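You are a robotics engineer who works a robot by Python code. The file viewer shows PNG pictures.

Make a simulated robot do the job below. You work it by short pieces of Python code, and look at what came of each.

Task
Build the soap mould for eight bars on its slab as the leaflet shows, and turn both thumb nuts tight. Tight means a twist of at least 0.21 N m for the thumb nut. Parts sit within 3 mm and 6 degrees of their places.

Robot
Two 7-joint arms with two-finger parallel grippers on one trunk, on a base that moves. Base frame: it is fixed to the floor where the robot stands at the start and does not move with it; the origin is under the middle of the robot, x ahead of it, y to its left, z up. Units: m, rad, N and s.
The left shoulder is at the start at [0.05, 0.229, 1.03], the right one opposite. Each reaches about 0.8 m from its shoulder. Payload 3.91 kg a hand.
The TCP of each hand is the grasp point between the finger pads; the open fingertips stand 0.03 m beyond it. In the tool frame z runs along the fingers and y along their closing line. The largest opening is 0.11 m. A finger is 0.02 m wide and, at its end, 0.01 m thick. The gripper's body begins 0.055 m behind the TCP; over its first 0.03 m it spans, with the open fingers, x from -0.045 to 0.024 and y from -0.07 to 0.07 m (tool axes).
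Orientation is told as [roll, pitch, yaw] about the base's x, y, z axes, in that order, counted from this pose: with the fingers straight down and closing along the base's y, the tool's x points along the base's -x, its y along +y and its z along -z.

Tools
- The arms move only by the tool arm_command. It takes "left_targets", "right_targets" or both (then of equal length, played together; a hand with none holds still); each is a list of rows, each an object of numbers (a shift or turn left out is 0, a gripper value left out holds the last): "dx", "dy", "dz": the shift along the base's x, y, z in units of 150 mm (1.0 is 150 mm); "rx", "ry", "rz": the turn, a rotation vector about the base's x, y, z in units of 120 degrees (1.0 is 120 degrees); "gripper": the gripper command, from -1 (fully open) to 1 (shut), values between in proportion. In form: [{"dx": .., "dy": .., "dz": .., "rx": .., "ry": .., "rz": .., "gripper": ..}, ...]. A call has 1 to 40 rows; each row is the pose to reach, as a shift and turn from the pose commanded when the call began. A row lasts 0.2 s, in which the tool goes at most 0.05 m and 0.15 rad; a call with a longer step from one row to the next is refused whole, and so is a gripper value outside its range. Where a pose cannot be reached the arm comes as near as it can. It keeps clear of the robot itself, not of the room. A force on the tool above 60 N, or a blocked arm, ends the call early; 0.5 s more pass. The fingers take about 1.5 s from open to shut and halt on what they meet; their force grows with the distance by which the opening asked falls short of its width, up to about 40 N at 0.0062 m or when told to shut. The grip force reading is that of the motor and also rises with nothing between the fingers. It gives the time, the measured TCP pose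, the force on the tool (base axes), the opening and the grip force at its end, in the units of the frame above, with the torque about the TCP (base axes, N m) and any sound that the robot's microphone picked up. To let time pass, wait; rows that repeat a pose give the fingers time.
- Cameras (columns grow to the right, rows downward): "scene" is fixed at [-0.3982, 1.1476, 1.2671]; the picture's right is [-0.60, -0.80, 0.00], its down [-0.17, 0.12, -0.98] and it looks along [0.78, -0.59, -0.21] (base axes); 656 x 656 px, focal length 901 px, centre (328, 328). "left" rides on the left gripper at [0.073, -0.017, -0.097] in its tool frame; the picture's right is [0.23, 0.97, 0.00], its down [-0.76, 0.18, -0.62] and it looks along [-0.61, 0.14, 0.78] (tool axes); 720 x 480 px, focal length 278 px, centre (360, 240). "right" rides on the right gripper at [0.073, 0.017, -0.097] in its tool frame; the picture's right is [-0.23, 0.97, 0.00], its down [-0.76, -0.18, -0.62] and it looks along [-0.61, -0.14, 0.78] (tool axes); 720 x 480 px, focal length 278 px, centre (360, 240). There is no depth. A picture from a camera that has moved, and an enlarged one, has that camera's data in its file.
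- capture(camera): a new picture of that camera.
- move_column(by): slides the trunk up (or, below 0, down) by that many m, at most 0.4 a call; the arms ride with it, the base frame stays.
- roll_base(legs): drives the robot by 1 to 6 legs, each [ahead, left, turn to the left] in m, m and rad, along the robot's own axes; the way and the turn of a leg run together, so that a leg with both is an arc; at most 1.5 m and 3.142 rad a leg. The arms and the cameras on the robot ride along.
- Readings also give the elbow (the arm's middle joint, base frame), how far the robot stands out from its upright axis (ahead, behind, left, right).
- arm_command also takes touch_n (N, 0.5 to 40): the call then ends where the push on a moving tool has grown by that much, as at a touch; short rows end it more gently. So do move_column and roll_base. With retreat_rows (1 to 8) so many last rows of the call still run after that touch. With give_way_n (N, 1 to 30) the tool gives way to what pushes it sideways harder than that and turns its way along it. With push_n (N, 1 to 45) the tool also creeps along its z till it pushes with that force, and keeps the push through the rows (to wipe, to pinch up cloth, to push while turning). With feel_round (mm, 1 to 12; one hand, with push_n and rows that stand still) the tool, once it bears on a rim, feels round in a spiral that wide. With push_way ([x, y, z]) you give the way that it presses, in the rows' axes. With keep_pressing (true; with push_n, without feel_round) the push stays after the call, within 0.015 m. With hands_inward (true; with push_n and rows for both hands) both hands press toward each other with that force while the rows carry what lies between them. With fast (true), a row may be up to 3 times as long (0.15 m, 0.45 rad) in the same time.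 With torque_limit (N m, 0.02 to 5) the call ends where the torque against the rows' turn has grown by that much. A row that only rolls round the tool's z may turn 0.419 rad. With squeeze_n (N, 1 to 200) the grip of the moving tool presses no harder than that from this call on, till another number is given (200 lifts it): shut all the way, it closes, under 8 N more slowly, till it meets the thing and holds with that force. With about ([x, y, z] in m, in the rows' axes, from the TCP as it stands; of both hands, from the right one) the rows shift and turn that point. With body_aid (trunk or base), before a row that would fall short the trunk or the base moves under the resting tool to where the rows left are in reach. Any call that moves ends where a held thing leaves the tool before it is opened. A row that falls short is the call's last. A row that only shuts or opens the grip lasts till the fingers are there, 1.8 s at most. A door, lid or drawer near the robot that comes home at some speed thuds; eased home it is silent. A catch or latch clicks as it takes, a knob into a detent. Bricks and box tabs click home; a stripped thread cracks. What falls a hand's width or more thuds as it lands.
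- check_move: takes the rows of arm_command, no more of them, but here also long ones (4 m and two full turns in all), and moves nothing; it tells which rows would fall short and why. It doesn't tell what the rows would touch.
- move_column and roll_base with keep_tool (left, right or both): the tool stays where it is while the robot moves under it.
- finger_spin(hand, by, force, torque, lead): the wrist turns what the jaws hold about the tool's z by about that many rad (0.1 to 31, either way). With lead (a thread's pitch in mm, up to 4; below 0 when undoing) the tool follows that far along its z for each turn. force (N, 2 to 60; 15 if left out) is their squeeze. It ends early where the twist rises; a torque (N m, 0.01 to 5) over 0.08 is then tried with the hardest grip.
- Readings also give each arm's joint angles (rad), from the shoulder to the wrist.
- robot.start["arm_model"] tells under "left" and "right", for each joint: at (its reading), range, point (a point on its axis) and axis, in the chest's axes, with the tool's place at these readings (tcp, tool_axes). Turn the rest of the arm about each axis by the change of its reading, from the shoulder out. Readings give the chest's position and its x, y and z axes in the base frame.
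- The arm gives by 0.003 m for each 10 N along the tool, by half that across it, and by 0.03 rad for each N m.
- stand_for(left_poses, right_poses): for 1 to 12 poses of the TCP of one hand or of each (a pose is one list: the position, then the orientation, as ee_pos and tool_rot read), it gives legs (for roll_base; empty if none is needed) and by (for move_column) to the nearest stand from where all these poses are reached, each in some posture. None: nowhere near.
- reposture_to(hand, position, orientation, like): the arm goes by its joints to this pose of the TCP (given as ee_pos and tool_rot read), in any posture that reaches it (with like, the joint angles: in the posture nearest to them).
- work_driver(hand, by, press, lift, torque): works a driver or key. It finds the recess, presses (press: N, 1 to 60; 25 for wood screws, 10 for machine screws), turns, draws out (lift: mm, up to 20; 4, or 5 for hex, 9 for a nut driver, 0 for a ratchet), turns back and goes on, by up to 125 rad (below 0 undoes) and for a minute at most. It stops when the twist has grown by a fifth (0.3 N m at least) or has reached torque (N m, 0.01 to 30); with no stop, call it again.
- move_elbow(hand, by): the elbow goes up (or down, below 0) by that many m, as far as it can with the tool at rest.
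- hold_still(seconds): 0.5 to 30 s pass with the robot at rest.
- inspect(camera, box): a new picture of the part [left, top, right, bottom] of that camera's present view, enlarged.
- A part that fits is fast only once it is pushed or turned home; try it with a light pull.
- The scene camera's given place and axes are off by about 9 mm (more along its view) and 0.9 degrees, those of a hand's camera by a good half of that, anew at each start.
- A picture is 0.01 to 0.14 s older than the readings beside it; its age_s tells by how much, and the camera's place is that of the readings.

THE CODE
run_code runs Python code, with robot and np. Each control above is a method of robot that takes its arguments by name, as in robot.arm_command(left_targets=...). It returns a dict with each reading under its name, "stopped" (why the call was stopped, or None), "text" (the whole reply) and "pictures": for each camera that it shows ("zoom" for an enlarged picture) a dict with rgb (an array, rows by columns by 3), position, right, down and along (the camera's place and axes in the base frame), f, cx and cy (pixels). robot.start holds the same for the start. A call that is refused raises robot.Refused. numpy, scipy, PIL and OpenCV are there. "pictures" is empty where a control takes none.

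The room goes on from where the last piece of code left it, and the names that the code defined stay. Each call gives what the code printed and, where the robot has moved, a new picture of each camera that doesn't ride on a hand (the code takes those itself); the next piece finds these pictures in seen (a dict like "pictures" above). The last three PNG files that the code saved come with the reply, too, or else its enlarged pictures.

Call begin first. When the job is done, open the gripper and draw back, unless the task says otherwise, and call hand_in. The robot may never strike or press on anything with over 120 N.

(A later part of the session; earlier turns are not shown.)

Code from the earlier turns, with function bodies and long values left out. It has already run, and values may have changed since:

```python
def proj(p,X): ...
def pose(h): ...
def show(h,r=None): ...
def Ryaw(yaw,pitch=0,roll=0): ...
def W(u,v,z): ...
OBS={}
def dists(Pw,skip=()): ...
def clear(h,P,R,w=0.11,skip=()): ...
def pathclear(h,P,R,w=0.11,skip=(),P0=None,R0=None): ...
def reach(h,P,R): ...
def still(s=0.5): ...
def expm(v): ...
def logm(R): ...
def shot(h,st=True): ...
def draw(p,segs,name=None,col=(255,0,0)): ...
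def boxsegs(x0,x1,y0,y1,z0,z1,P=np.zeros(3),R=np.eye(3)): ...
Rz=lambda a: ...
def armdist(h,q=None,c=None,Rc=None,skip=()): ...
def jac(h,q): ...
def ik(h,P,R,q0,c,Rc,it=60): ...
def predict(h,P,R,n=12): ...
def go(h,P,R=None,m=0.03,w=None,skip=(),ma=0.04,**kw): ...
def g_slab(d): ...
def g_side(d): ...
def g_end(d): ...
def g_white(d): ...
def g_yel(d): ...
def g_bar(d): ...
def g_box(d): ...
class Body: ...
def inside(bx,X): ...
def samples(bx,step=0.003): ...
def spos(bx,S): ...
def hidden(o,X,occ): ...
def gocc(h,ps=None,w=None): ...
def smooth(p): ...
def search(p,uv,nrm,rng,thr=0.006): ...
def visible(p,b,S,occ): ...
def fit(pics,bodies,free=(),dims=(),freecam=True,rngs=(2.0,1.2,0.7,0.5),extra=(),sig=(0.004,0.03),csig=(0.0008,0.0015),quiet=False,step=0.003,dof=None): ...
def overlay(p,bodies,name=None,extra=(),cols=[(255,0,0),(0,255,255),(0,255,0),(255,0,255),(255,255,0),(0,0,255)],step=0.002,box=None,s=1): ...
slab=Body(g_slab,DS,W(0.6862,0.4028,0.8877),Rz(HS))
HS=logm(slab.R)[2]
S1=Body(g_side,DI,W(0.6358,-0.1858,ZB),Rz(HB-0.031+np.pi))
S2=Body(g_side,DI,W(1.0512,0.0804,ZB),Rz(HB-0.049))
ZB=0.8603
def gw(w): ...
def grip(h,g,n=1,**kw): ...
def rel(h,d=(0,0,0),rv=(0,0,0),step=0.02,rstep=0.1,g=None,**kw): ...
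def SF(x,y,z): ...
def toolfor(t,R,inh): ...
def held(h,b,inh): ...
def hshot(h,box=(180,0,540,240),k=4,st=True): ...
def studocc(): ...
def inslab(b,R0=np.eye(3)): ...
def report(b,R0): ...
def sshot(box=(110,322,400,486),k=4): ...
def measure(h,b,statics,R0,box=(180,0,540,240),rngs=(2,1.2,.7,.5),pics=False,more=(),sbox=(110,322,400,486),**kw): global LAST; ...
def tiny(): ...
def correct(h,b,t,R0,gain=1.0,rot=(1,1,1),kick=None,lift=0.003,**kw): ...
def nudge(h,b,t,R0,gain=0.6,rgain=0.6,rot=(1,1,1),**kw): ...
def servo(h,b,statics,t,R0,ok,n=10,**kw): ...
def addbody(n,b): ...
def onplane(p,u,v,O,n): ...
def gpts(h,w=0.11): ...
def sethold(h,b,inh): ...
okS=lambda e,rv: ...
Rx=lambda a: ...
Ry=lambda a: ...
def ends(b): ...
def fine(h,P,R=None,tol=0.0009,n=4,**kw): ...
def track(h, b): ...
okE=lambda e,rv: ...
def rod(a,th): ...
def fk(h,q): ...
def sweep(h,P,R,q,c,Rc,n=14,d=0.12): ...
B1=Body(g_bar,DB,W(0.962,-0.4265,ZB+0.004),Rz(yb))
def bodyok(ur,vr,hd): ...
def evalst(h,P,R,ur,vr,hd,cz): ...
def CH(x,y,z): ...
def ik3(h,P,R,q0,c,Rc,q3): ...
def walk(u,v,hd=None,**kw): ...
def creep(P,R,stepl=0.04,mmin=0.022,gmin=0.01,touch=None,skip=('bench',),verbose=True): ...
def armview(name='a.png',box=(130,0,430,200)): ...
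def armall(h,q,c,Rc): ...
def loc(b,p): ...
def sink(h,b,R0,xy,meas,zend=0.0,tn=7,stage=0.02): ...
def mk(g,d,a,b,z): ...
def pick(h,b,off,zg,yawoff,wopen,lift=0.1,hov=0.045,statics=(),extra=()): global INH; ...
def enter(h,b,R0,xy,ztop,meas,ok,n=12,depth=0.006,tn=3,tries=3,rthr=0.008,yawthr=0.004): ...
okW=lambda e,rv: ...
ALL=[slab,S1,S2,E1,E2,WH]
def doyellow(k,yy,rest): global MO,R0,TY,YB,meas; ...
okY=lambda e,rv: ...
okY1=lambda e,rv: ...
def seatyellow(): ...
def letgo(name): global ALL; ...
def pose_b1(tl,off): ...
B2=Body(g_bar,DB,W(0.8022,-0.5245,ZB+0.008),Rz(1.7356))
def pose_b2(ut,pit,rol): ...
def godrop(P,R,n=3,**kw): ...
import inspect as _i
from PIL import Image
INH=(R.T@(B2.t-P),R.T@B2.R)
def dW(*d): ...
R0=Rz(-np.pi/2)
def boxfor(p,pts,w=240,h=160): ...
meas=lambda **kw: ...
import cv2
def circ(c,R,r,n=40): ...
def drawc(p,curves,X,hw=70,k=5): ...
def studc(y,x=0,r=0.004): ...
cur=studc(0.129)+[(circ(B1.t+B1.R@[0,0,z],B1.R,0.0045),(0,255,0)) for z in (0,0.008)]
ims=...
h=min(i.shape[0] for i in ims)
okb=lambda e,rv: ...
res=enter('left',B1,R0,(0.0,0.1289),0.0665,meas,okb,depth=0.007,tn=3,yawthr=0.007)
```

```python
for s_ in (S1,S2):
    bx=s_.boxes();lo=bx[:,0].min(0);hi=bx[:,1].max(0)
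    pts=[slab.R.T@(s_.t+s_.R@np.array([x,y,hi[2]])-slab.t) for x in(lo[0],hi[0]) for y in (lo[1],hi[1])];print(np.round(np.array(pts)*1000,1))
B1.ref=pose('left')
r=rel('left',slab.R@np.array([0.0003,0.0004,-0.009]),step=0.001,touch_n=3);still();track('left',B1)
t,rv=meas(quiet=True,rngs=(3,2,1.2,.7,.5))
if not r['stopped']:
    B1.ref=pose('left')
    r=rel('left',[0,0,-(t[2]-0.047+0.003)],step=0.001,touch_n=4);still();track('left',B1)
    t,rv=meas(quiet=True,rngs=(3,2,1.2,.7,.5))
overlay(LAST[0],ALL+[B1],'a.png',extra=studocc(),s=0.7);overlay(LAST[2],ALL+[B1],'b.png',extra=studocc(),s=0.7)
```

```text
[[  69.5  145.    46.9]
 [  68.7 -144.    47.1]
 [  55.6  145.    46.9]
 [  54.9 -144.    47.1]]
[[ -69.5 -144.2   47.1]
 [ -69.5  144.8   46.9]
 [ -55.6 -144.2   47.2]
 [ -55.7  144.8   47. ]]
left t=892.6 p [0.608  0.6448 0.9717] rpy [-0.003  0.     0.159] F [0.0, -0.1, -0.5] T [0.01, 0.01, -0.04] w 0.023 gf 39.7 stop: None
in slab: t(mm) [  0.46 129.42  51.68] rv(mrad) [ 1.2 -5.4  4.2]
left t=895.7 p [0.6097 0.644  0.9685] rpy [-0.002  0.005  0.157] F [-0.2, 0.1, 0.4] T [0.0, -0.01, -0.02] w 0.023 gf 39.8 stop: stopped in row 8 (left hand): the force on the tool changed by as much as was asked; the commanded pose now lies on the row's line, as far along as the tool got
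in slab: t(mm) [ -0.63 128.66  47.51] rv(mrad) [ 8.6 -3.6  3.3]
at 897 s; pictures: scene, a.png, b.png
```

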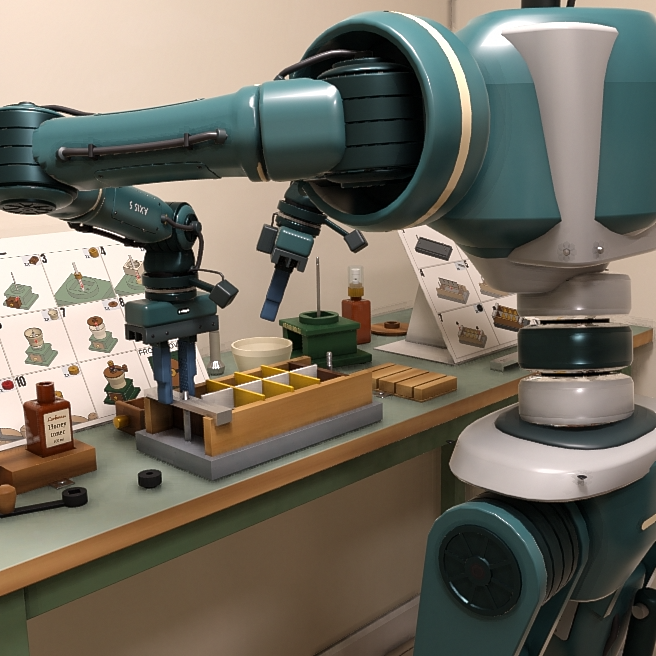

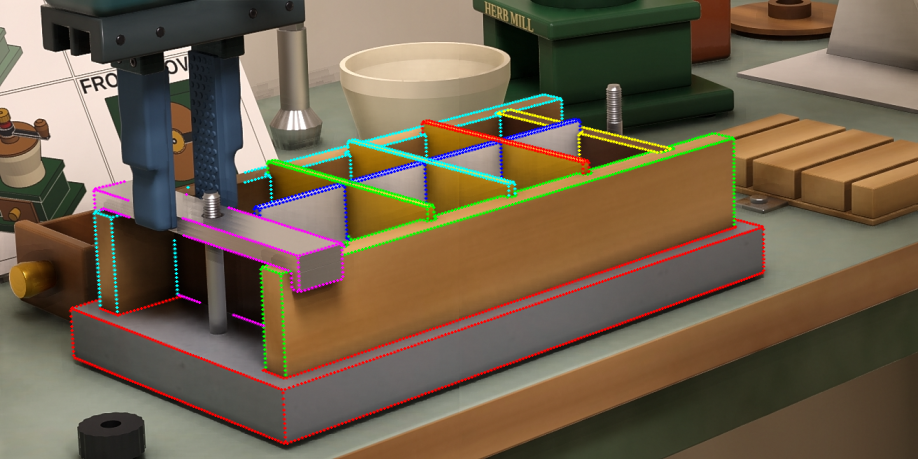

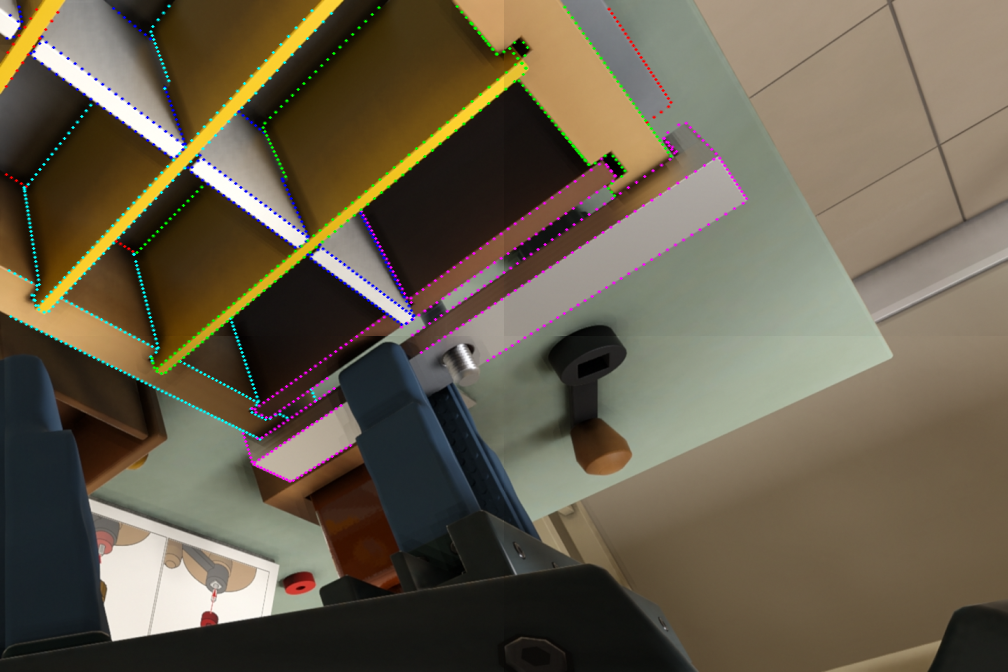

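```python
grip('left',gw(0.031),n=2);still();sethold('left',None,None)
rel('left',[0,0,0.04],step=0.005,touch_n=3);still()
meas(quiet=True,rngs=(3,2,1.2,.7,.5))
overlay(LAST[1],ALL+[B1],'a.png',extra=studocc(),s=0.7)
ALL=ALL+[B1];addbody('B1',B1)
# observer role for the left, right hand goes for bar 2
go('left',SF(0.0,0.16,0.2),Ryaw(HS-0.3),g=1);still()
go('right',W(0.6,0.15,1.10),Ryaw(HS+1.0),g=gw(0.045));still()
RGr=Ryaw(logm(B2.R)[2]+np.pi/2);PGr=B2.t+B2.R@np.array([0,0.02,0.0315])
for z in (0.2,0.12,0.0):
    print(reach('right',PGr+[0,0,z],RGr)[:200],predict('right',PGr+[0,0,z],RGr),pathclear('right',PGr+[0,0,z],RGr,0.045,skip=('B2',)))
```

```text
left t=897.2 p [0.6074 0.643  0.9674] rpy [0.005 0.002 0.157] F [0.8, 0.2, 0.0] T [0.0, -0.01, -0.01] w 0.0313 gf 0.1 stop: None
left t=899.8 p [0.6065 0.6429 1.0057] rpy [0.005 0.002 0.157] F [-0.8, 0.3, 0.1] T [0.0, 0.02, 0.0] w 0.0313 gf 0.1 stop: None
in slab: t(mm) [ -0.62 128.71  47.24] rv(mrad) [ 1.1 -0.4  2.7]
Traceback (most recent call last):
  File "code143", line 7, in <module>
    go('left',SF(0.0,0.16,0.2),Ryaw(HS-0.3),g=1);still()
    ~~^^^^^^^^^^^^^^^^^^^^^^^^^^^^^^^^^^^^^^^^^^
  File "code41", line 43, in go
    if pc[0]<m or 'every row' not in t or pa[0][0]<ma: raise Exception('no go %s %s %s'%(pc,pa[:2],t))
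                                                       ^^^^^^^^^^^^^^^^^^^^^^^^^^^^^^^^^^^^^^^^^^^^^^^
Exception: no go (0.024, 'studL') ((0.183, 'fore', 'post'), True) every row is in reach
at 901 s; pictures: scene, a.png
```

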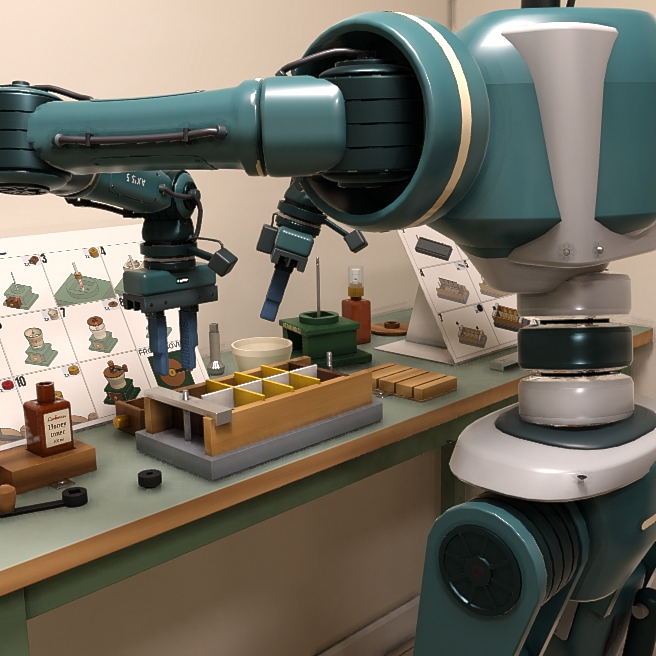

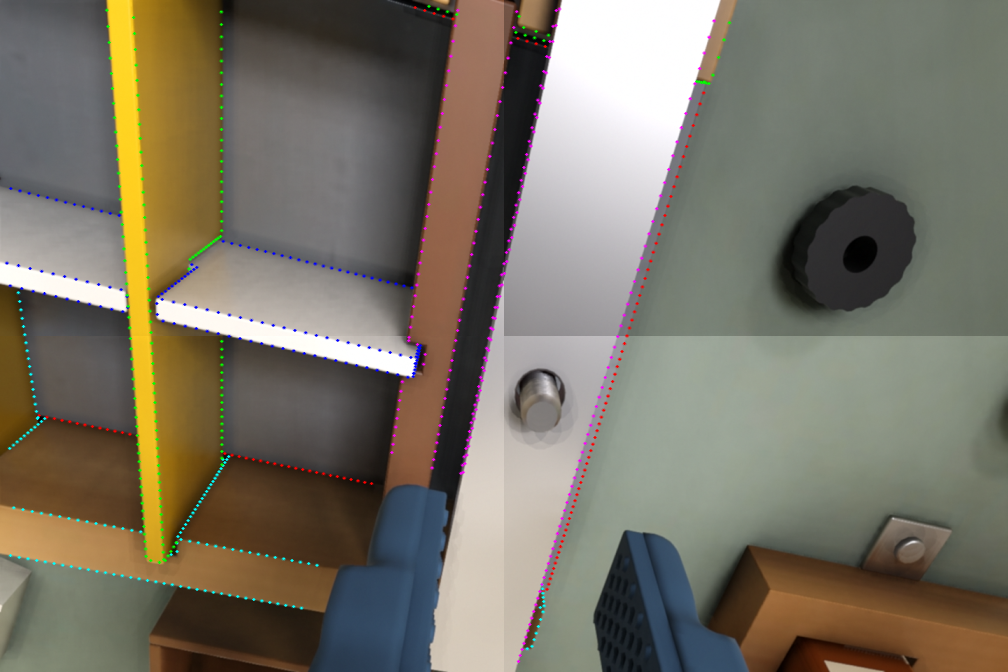

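```python
rel('left',[0,0,0.05]);still()
go('left',SF(0.0,0.16,0.2),Ryaw(HS-0.3),g=1);still()
go('right',W(0.6,0.15,1.10),Ryaw(HS+1.0),g=gw(0.045));still()
RGr=Ryaw(logm(B2.R)[2]+np.pi/2);PGr=B2.t+B2.R@np.array([0,0.02,0.0315])
for z in (0.2,0.12,0.0):
    print(reach('right',PGr+[0,0,z],RGr)[:200],predict('right',PGr+[0,0,z],RGr),pathclear('right',PGr+[0,0,z],RGr,0.045,skip=('B2',)))
```

```text
left t=901.8 p [0.6076 0.6439 1.0563] rpy [0.005 0.    0.157] F [0.7, 0.8, 0.2] T [-0.01, 0.0, -0.05] w 0.0313 gf 0.0 stop: None
left t=903.5 p [0.5829 0.6724 1.0876] rpy [ 0.001 -0.009 -0.145] F [0.2, 0.4, 0.6] T [0.01, -0.01, -0.01] w 0.0003 gf 30.4 stop: None
   B [0.6883 0.5641 1.0876] arm (0.231, 'fore', 'post') q [1.691, 0.841, -1.703, 1.943, -1.517, 1.497, -2.351]
right t=905.9 p [0.5665 0.2483 1.0976] rpy [ 0.002 -0.005  1.149] F [0.4, 0.1, 0.1] T [-0.03, 0.03, -0.01] w 0.0448 gf 0.1 stop: None
   B [0.6003 0.1489 1.0976] arm (0.31, 'fore', 'soapleaf') q [1.351, 1.079, -1.276, 2.272, 1.557, -1.709, 0.185]
every row is in reach ((0.227, 'wrist', 'soapleaf'), True, array([ 1.307 ,  1.5417, -1.254 ,  1.6866,  1.5693, -1.6244, -1.426 ])) (0.135, 'soapleaf')
every row is in reach ((0.186, 'wrist', 'soapleaf'), True, array([ 1.1733,  1.5226, -1.3608,  1.665 ,  1.5339, -1.3864, -1.4258])) (0.097, 'soapleaf')
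every row is in reach ((0.129, 'wrist', 'soapleaf'), True, array([ 0.9879,  1.3863, -1.4893,  1.5029,  1.4922, -1.0734, -1.4375])) (0.009, 'bench')
at 906 s; pictures: scene
```

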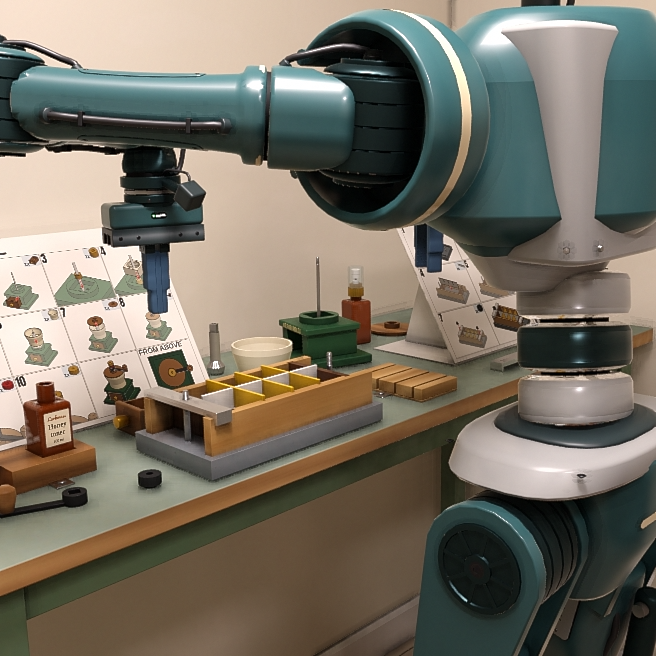

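```python
OBS.pop('B2')
go('right',PGr+[0,0,0.18],RGr);still()
ok=pick('right',B2,0.02,0.0318,np.pi/2,0.045,lift=0.14);print(ok)
INH2=INH;still();held('right',B2,INH2);print(INH2)
a=hshot('right',(180,60,540,300));overlay(a,[B2],'c.png',s=0.6)
```

```text
right t=909.1 p [ 0.6467 -0.0276  1.0828] rpy [-0.007 -0.001  1.73 ] F [0.2, 0.1, 0.4] T [0.03, 0.01, 0.0] w 0.0448 gf 0.0 stop: None
   B [ 0.6327 -0.1366  1.0828] arm (0.216, 'wrist', 'soapleaf') q [1.21, 1.539, -1.211, 1.7, 1.559, -1.564, -1.414]
seen shift [-0.2 -0.1 -0. ]
fine right [0.2 1.2 0.5] mm
right t=916.7 p [ 0.6456 -0.0357  0.9006] rpy [0.002 0.    1.727] F [0.4, 0.0, -0.4] T [0.0, 0.01, -0.02] w 0.0448 gf 0.0 stop: None
fine right [ 0.2 -1.1 -0.6] mm
right t=921.2 p [ 0.646  -0.0318  0.8997] rpy [0.002 0.    1.723] F [-0.3, 0.1, 0.8] T [0.14, 0.06, 0.07] w 0.0229 gf 40.0 stop: None
right t=921.8 p [ 0.6459 -0.0318  0.8997] rpy [0.002 0.    1.723] F [-0.8, -1.1, 1.0] T [-0.11, -0.01, -0.03] w 0.0229 gf 40.4 stop: None
in tool [0.019  0.0001 0.0314]
right t=923.7 p [ 0.6463 -0.0309  0.9285] rpy [ 0.002 -0.001  1.727] F [-0.3, 0.5, -1.1] T [0.04, -0.01, 0.02] w 0.0229 gf 39.9 stop: None
right t=925.3 p [ 0.6448 -0.0326  1.0407] rpy [ 0.003 -0.002  1.725] F [-0.5, 0.4, -0.7] T [0.0, 0.02, -0.01] w 0.0229 gf 40.2 stop: None
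True
(array([0.019 , 0.    , 0.0314]), array([[-0., -1., -0.],
       [-1.,  0.,  0.],
       [-0.,  0., -1.]]))
at 926 s; pictures: scene, b.png, c.png
```

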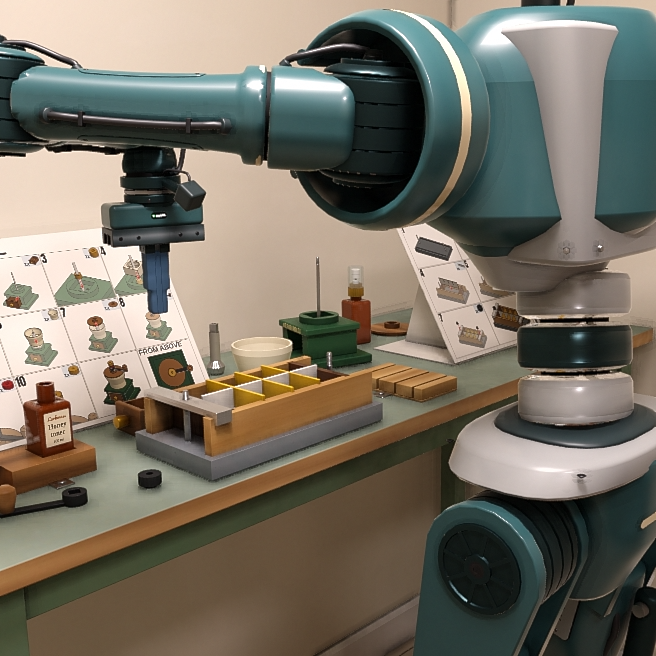

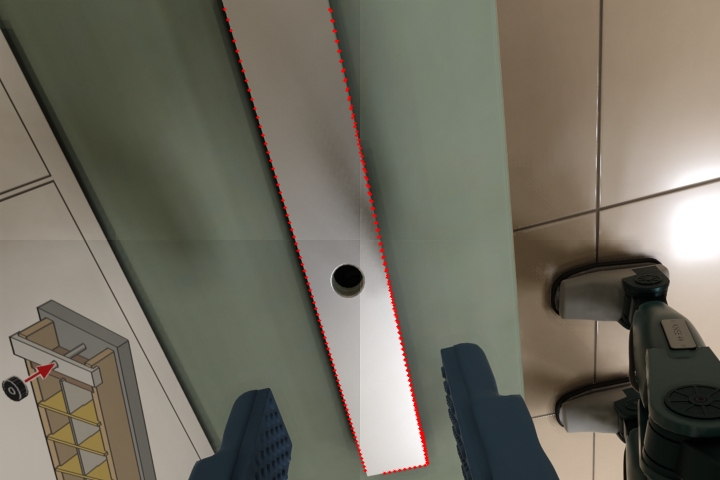

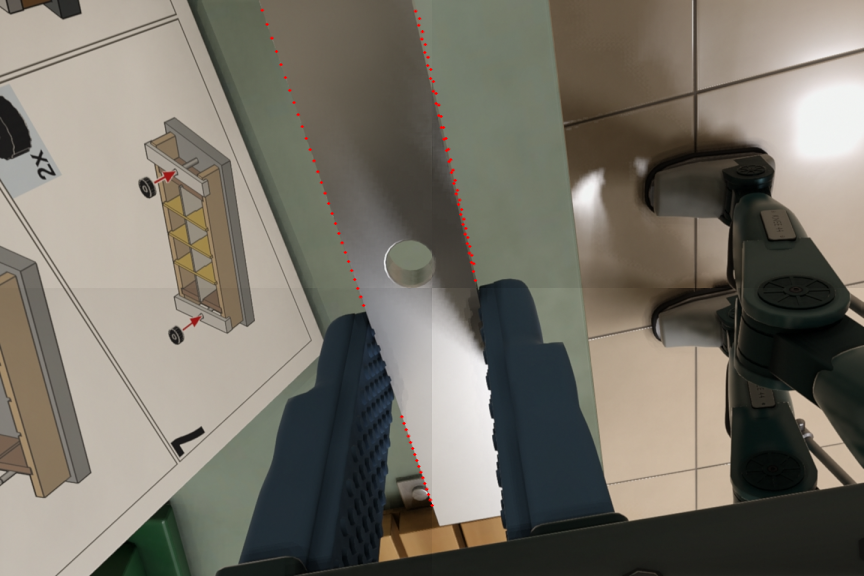

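```python
go('right',W(0.62,0.1,1.09),Ryaw(HS+0.7));still()
Pt,Rt=toolfor(SF(0,-0.129,0.105),slab.R@R0,INH2);print(logm(Rt@Ryaw(HS).T),slab.R.T@(Pt-slab.t))
go('right',Pt+[0,0,0.05],Rt);still()
go('right',Pt,Rt,m=0.015,step=0.02);still()
go('left',SF(0.025,0.045,0.15),Ryaw(HS-0.85,-0.35));still()
Pt,Rt=toolfor(SF(0,-0.129,0.078),slab.R@R0,INH2)
go('right',Pt,Rt,m=0.004,step=0.01,skip=('studR',));still()
held('right',B2,INH2)
b=shot('left')
bx=boxfor(b,[SF(x,-0.129,z) for x in(-.08,.08) for z in (0.04,0.085)],360,240)
MO=[('left',bx)]
meas=lambda **kw: measure('right',B2,ALL,R0,box=(180,0,540,240),more=MO,sbox=(110,322,400,486),**kw)
meas(pics=True)
```

```text
right t=928.4 p [0.5946 0.2045 1.0907] rpy [-0.008  0.002  0.847] F [0.1, -0.2, -0.1] T [0.01, 0.01, 0.03] w 0.0229 gf 40.1 stop: None
   B [0.6206 0.101  1.0907] arm (0.277, 'wrist', 'soapleaf') q [1.194, 1.168, -1.141, 2.18, 1.487, -1.723, 0.281]
[0. 0. 0.] [ 0.019  -0.129   0.1364]
right t=930.6 p [0.6449 0.3887 1.0714] rpy [ 0.004 -0.001  0.155] F [-0.5, 0.3, -1.9] T [0.03, 0.01, 0.0] w 0.0229 gf 39.8 stop: None
   B [0.7014 0.274  1.0714] arm (0.22, 'elbow', 'soapleaf') q [1.255, 0.517, -1.234, 1.784, 1.333, -1.792, 1.194]
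right t=932.2 p [0.6479 0.3904 1.0232] rpy [0.002 0.001 0.151] F [-0.2, -0.4, -0.6] T [0.01, 0.0, -0.04] w 0.0229 gf 40.0 stop: None
   B [0.7046 0.2752 1.0232] arm (0.213, 'fore', 'studR') q [1.173, 0.518, -1.279, 1.749, 1.246, -1.709, 1.164]
left t=934.3 p [0.629  0.5603 1.0389] rpy [ 0.004 -0.347 -0.696] F [0.0, -0.1, -0.3] T [-0.03, -0.01, 0.03] w 0.0003 gf 30.6 stop: None
   B [0.7147 0.4458 1.0389] arm (0.204, 'fore', 'post') q [1.508, 0.644, -1.705, 1.92, -1.838, 1.117, -2.658]
right t=935.8 p [0.6476 0.3868 0.997 ] rpy [0.002 0.001 0.151] F [0.1, -0.7, 0.1] T [0.01, -0.06, 0.01] w 0.0229 gf 40.4 stop: None
   B [0.7037 0.2717 0.997 ] arm (0.187, 'wrist', 'studR') q [1.129, 0.522, -1.304, 1.733, 1.201, -1.662, 1.148]
[ 56.7102 102.5686] [274.1377 251.3859]
fit n=3082 inl=0.91 {0: [22, 35, 463], 1: [152, 70, 206], 2: [98, 23, 226], 3: [0, 0, 26], 4: [91, 94, 72], 5: [137, 91, 155], 6: [114, 107, 84], 7: [86, 11, 84], 8: [0, 0, 86], 9: [0, 0, 174], 10: [152, 70, 153]}
 body 10 moved [-0.7 -1.2 -0.9  3.1 -8.8 -2.9] sd [0.07 0.07 0.06 1.01 2.9  1.51]
 cams [[0.2, 0.1, -0.8, -0.5, 0.8, 0.9], [0.4, -1.1, -0.6, -2.4, -0.4, 2.3], [-0.0, -0.1, -0.1, -0.0, 0.1, 0.5]]
in slab: t(mm) [  -1.04 -129.87   77.37] rv(mrad) [-6.8 -2.1 -5.2]
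at 937 s; pictures: scene, a.png, b.png, c.png
```

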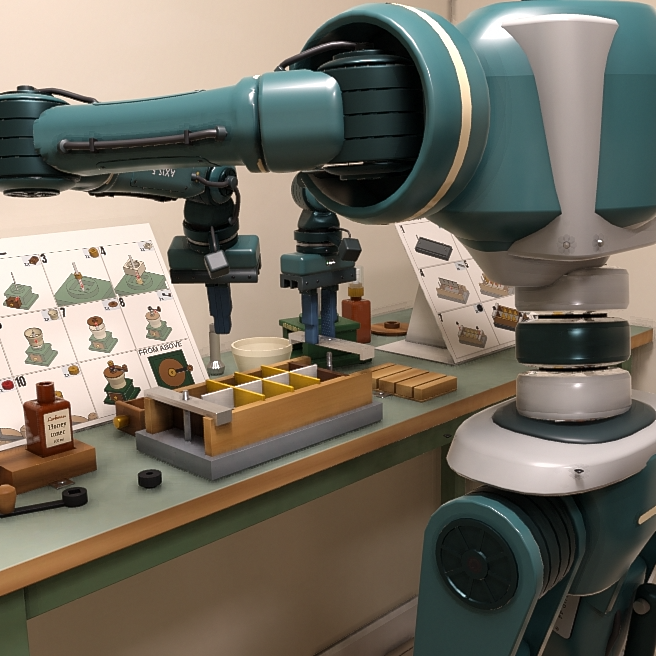

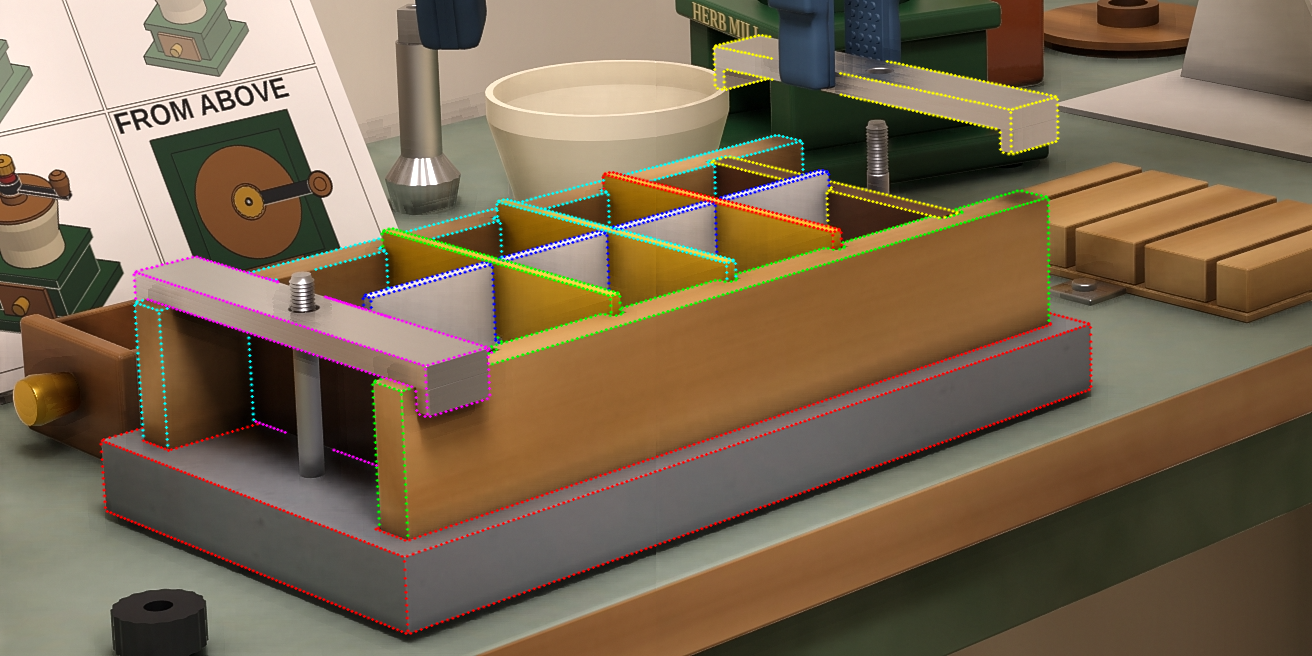

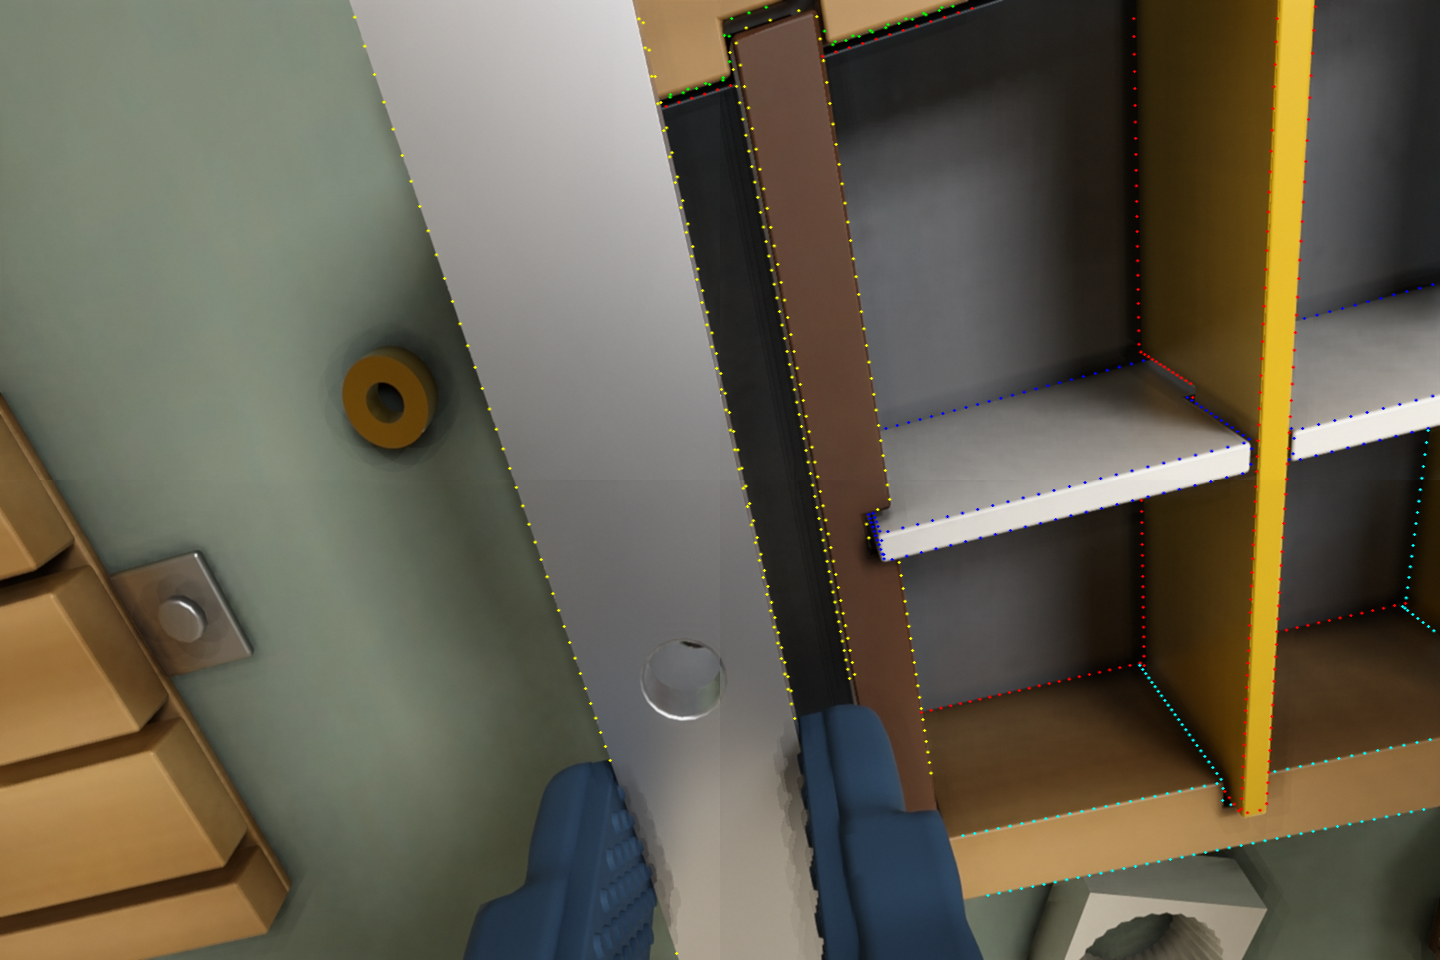

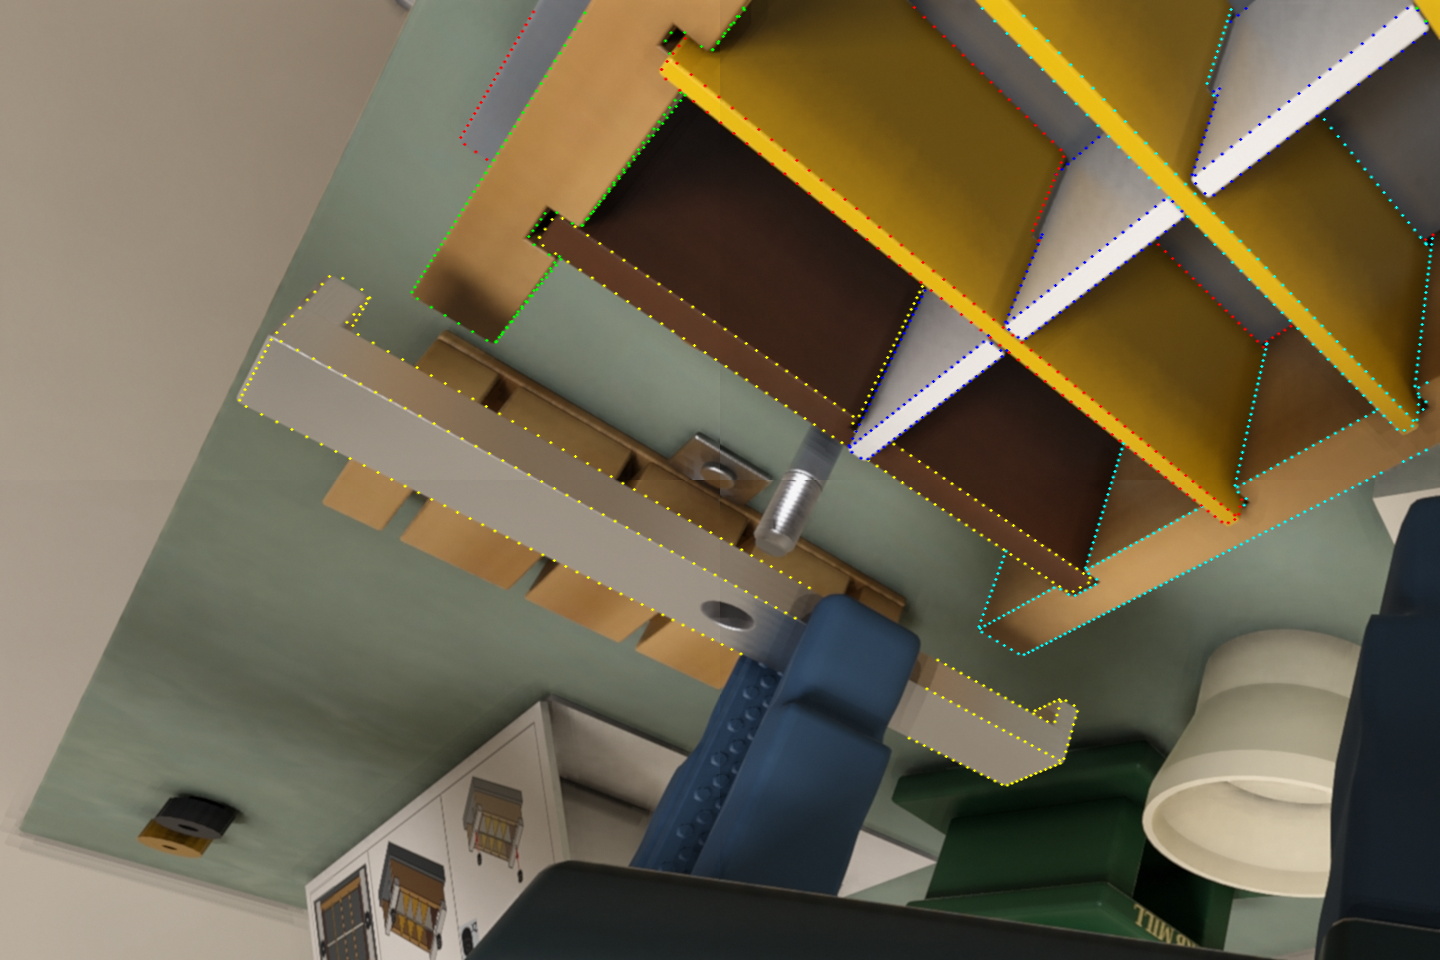

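```python
cur=studc(-0.129)
Image.fromarray(drawc(LAST[2],cur,SF(0,-.129,.06),hw=70,k=4)).save('c.png')
res=enter('right',B2,R0,(-0.0002,-0.1289),0.0665,meas,okb,depth=0.007,tn=3,yawthr=0.007);print(res)
show('right')
overlay(LAST[2],ALL+[B2],'b.png',extra=studocc(),s=0.7)
```

```text
in slab: t(mm) [  -0.61 -130.01   69.3 ] rv(mrad) [-8.  -2.2 -5. ]
in slab: t(mm) [  -0.23 -129.23   69.16] rv(mrad) [-7.3 -3.3 -3.6]
right t=942.0 p [0.6477 0.3889 0.9794] rpy [0.002 0.001 0.151] F [0.6, 0.3, -0.3] T [-0.03, -0.01, -0.02] w 0.0229 gf 40.6 stop: None
in slab: t(mm) [  -0.05 -127.97   60.16] rv(mrad) [-8.1 -2.3 -4.3]
True
right t=943.0 p [0.6477 0.3889 0.9795] rpy [0.002 0.001 0.151] F [0.6, 0.5, -0.8] T [-0.01, -0.02, 0.01] w 0.0229 gf 39.7 stop: None
at 943 s; pictures: scene, c.png, b.png
```

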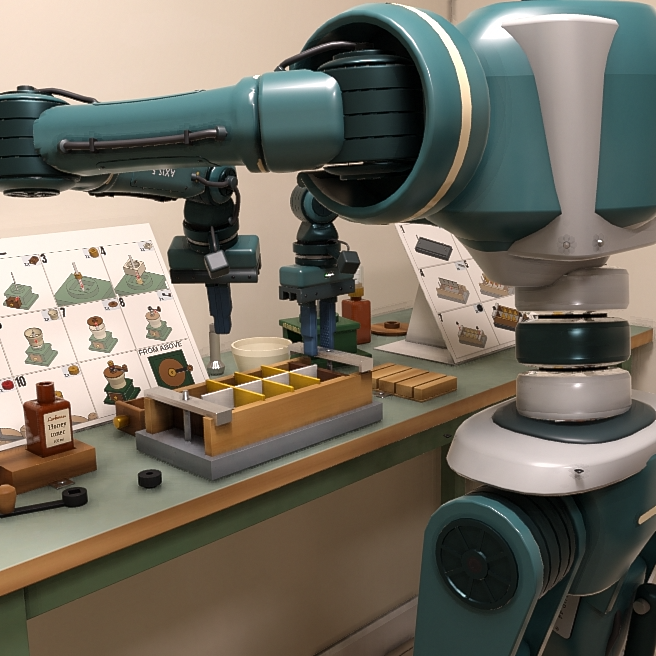

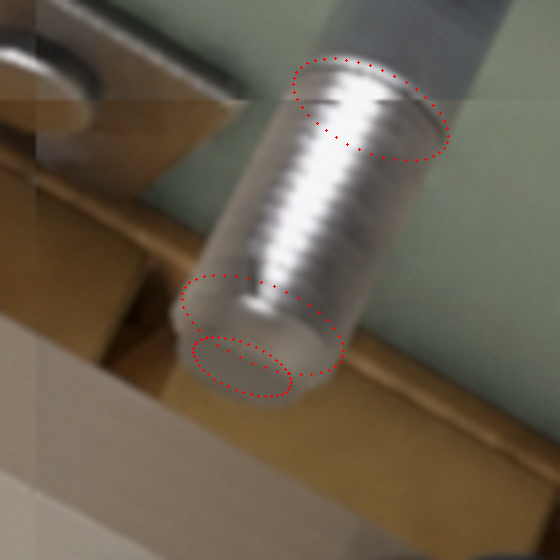

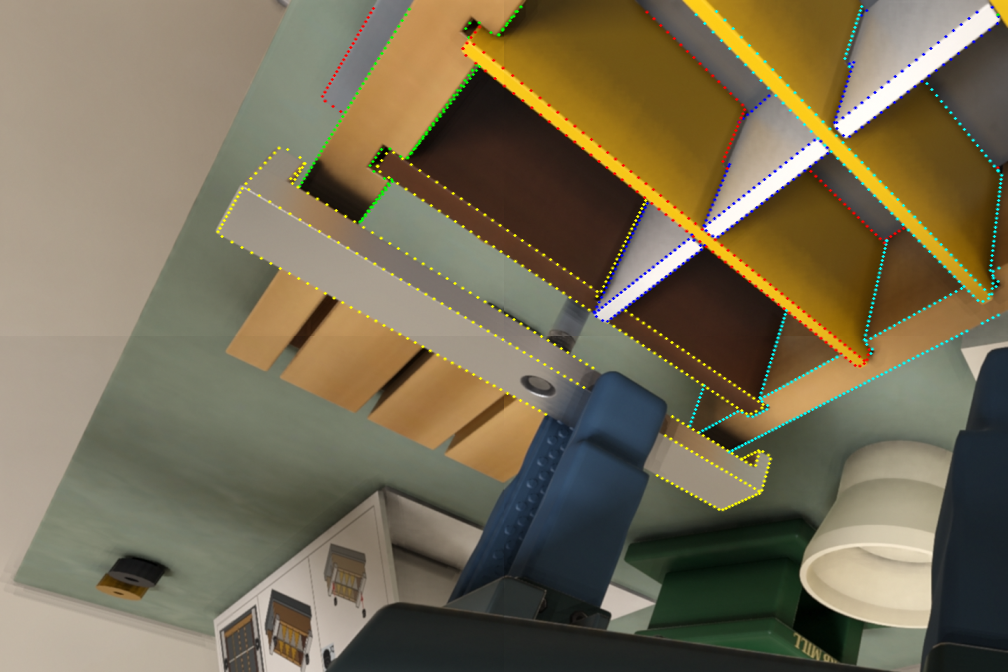

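```python
B2.ref=pose('right')
r=rel('right',slab.R@np.array([-0.0001,-0.0005,-0.009]),step=0.001,touch_n=3);still();track('right',B2)
t,rv=meas(quiet=True,rngs=(3,2,1.2,.7,.5))
if not r['stopped']:
    B2.ref=pose('right')
    r=rel('right',[0,0,-(t[2]-0.047+0.003)],step=0.001,touch_n=4);still();track('right',B2)
    t,rv=meas(quiet=True,rngs=(3,2,1.2,.7,.5))
overlay(LAST[0],ALL+[B2],'a.png',extra=studocc(),s=0.7);overlay(LAST[2],ALL+[B2],'b.png',extra=studocc(),s=0.7)
```

```text
right t=945.2 p [0.6484 0.3875 0.9722] rpy [0.002 0.001 0.15 ] F [-0.2, 0.3, -0.5] T [0.03, 0.0, -0.03] w 0.0229 gf 40.1 stop: None
in slab: t(mm) [  -0.14 -129.86   52.23] rv(mrad) [-8.9 -2.1 -4.3]
right t=948.2 p [0.6485 0.3885 0.967 ] rpy [0.002 0.001 0.151] F [0.0, 0.3, 0.0] T [0.02, 0.04, 0.01] w 0.0229 gf 40.4 stop: stopped in row 7 (right hand): the force on the tool changed by as much as was asked; the commanded pose now lies on the row's line, as far along as the tool got
in slab: t(mm) [   0.09 -129.23   47.41] rv(mrad) [-9.9 -1.7 -3.1]
at 949 s; pictures: scene, a.png, b.png
```

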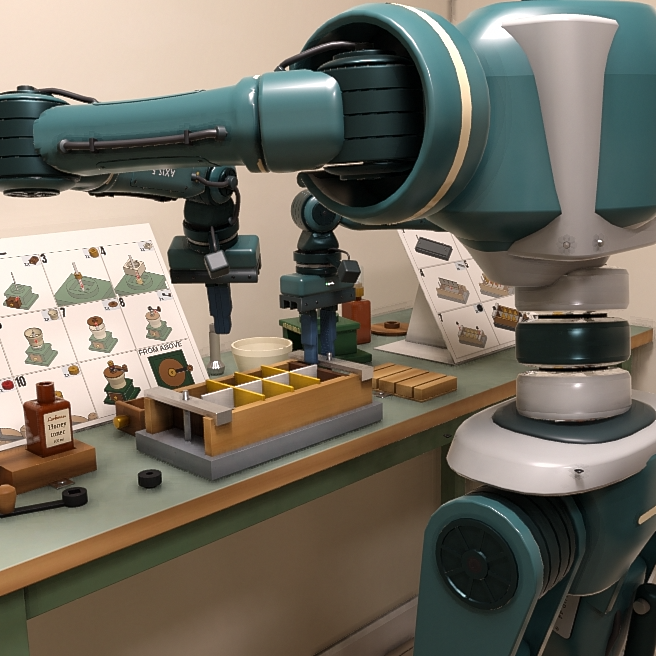

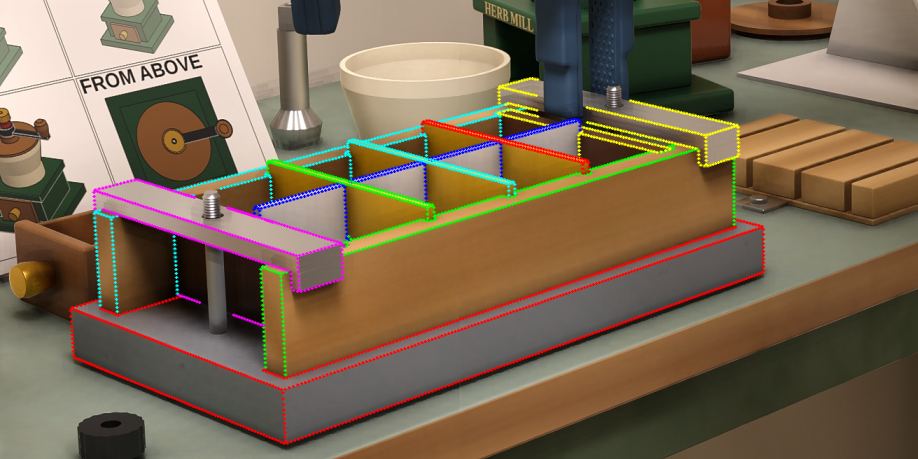

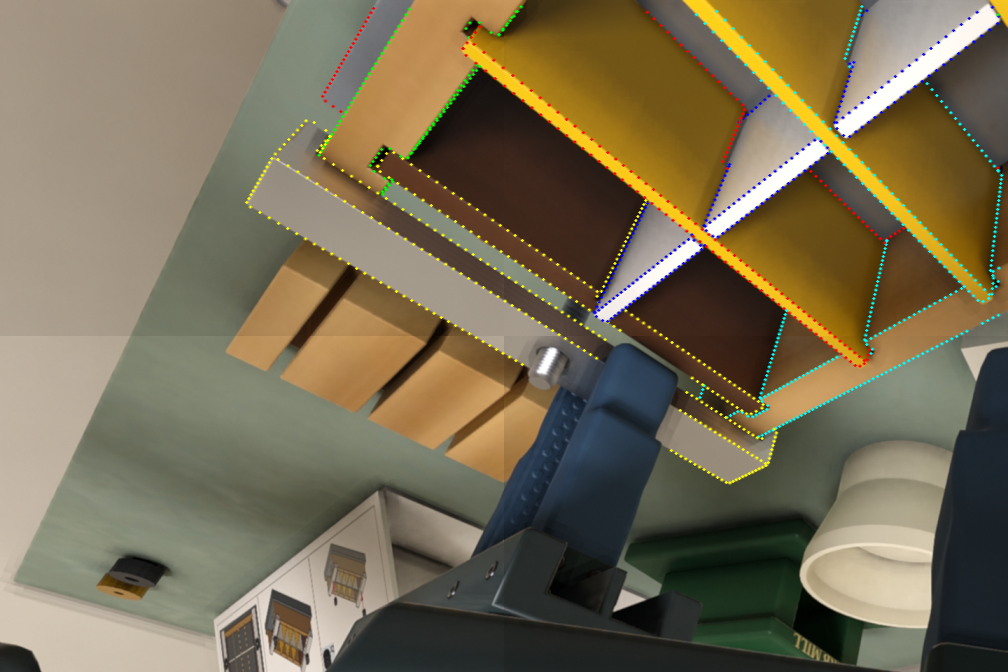

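```python
grip('right',gw(0.031),n=2);still();sethold('right',None,None)
rel('right',[0,0,0.04],step=0.005,touch_n=3);still()
meas(quiet=True,rngs=(3,2,1.2,.7,.5))
ALL=ALL+[B2];addbody('B2',B2)
rel('right',[0,0,0.06]);still()
go('left',W(0.67,0.60,1.06),Ryaw(HS),g=gw(0.05));still()
N1=W(0.6577,0.6131,0.8765)
print(clear('left',np.array([N1[0],N1[1],ZB+0.034]),Ryaw(HS),0.04),clear('left',np.array([N1[0],N1[1],ZB+0.034]),Ryaw(HS+np.pi/2),0.04))
s=sshot((120,450,180,510),k=6)
Image.fromarray(s['rgb']).resize((720,720),Image.BICUBIC).save('a.png')
```

```text
right t=950.0 p [0.6483 0.389  0.9669] rpy [-0.002 -0.002  0.155] F [0.0, 0.4, 0.7] T [-0.01, 0.02, -0.01] w 0.0311 gf 0.1 stop: None
right t=952.5 p [0.6478 0.3893 1.0062] rpy [-0.002 -0.002  0.155] F [-0.3, 0.7, 0.8] T [-0.01, -0.02, 0.02] w 0.0311 gf 0.1 stop: None
in slab: t(mm) [   0.1  -129.21   47.41] rv(mrad) [-9.5 -0.8 -3.8]
right t=954.6 p [0.6476 0.3872 1.0659] rpy [-0.002 -0.002  0.155] F [0.0, 0.0, 0.1] T [-0.01, 0.02, -0.03] w 0.0311 gf 0.1 stop: None
left t=957.1 p [0.5593 0.7037 1.0603] rpy [0.002 0.001 0.149] F [-0.8, 0.3, 0.5] T [0.0, 0.05, 0.01] w 0.0494 gf 0.0 stop: None
   B [0.6703 0.5989 1.0603] arm (0.206, 'fore', 'post') q [1.58, 0.969, -1.686, 2.018, -1.614, 1.473, -2.096]
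(0.003, 'bench') (0.003, 'bench')
at 958 s; pictures: scene, a.png
```

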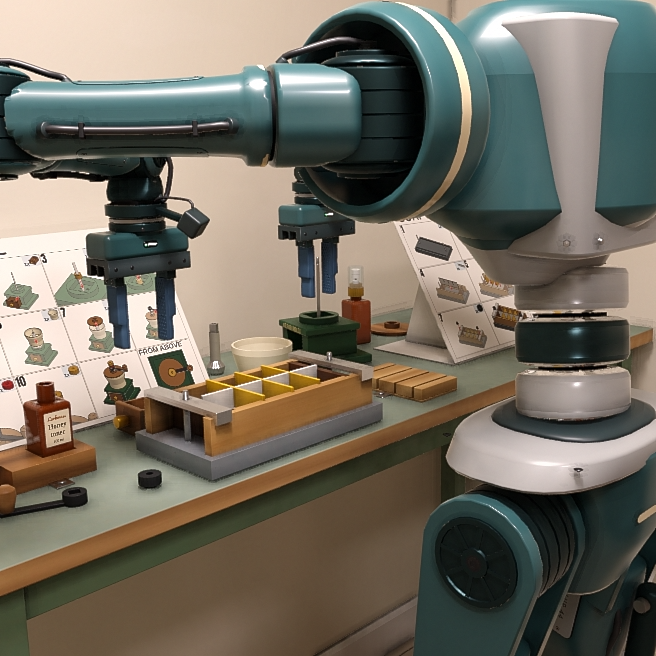

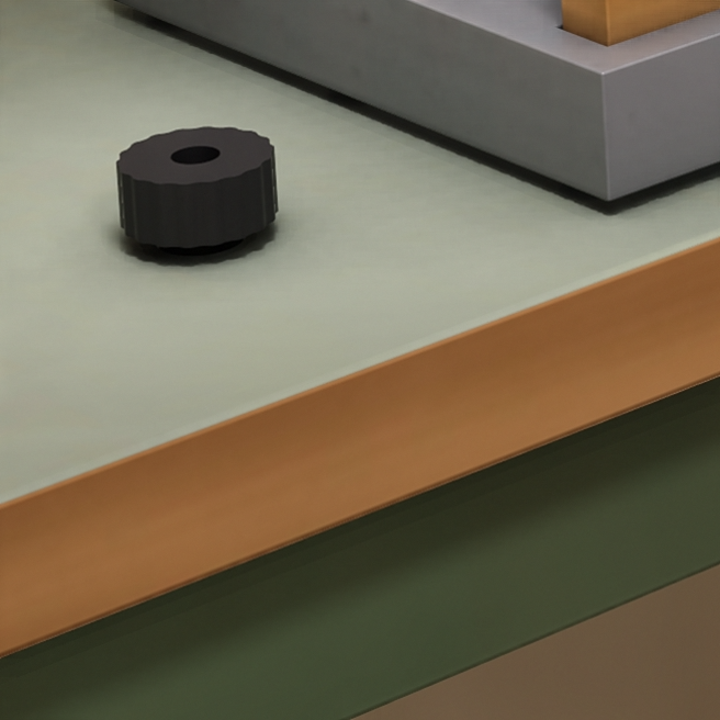

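```python
Pn=np.array([N1[0],N1[1],ZB+0.0345])
for yw in np.arange(-0.8,3.6,0.3):
    d=dists(gpts('left',0.042)@Ryaw(HS+yw).T+Pn,('bench',));ks=sorted(d,key=d.get)[:3]
    print(round(yw,1),[(k,round(d[k],3)) for k in ks])
```

```text
-0.8 [('B1', 0.015), ('S2', 0.017), ('slab', 0.023)]
-0.5 [('B1', 0.011), ('slab', 0.019), ('S2', 0.019)]
-0.2 [('B1', 0.012), ('slab', 0.018), ('S2', 0.019)]
0.1 [('B1', 0.013), ('S2', 0.017), ('slab', 0.019)]
0.4 [('B1', 0.011), ('slab', 0.018), ('studL', 0.026)]
0.7 [('B1', 0.013), ('studL', 0.021), ('slab', 0.021)]
1.0 [('B1', 0.02), ('studL', 0.026), ('slab', 0.027)]
1.3 [('B1', 0.032), ('slab', 0.035), ('studL', 0.035)]
1.6 [('studL', 0.034), ('S2', 0.043), ('slab', 0.043)]
1.9 [('B1', 0.029), ('S2', 0.029), ('slab', 0.033)]
2.2 [('B1', 0.018), ('S2', 0.02), ('slab', 0.025)]
2.5 [('B1', 0.012), ('S2', 0.019), ('slab', 0.02)]
2.8 [('B1', 0.011), ('slab', 0.018), ('S2', 0.02)]
3.1 [('B1', 0.014), ('S2', 0.018), ('slab', 0.019)]
3.4 [('B1', 0.011), ('slab', 0.018), ('S2', 0.022)]
at 958 s; pictures: none, as the robot has not moved
```

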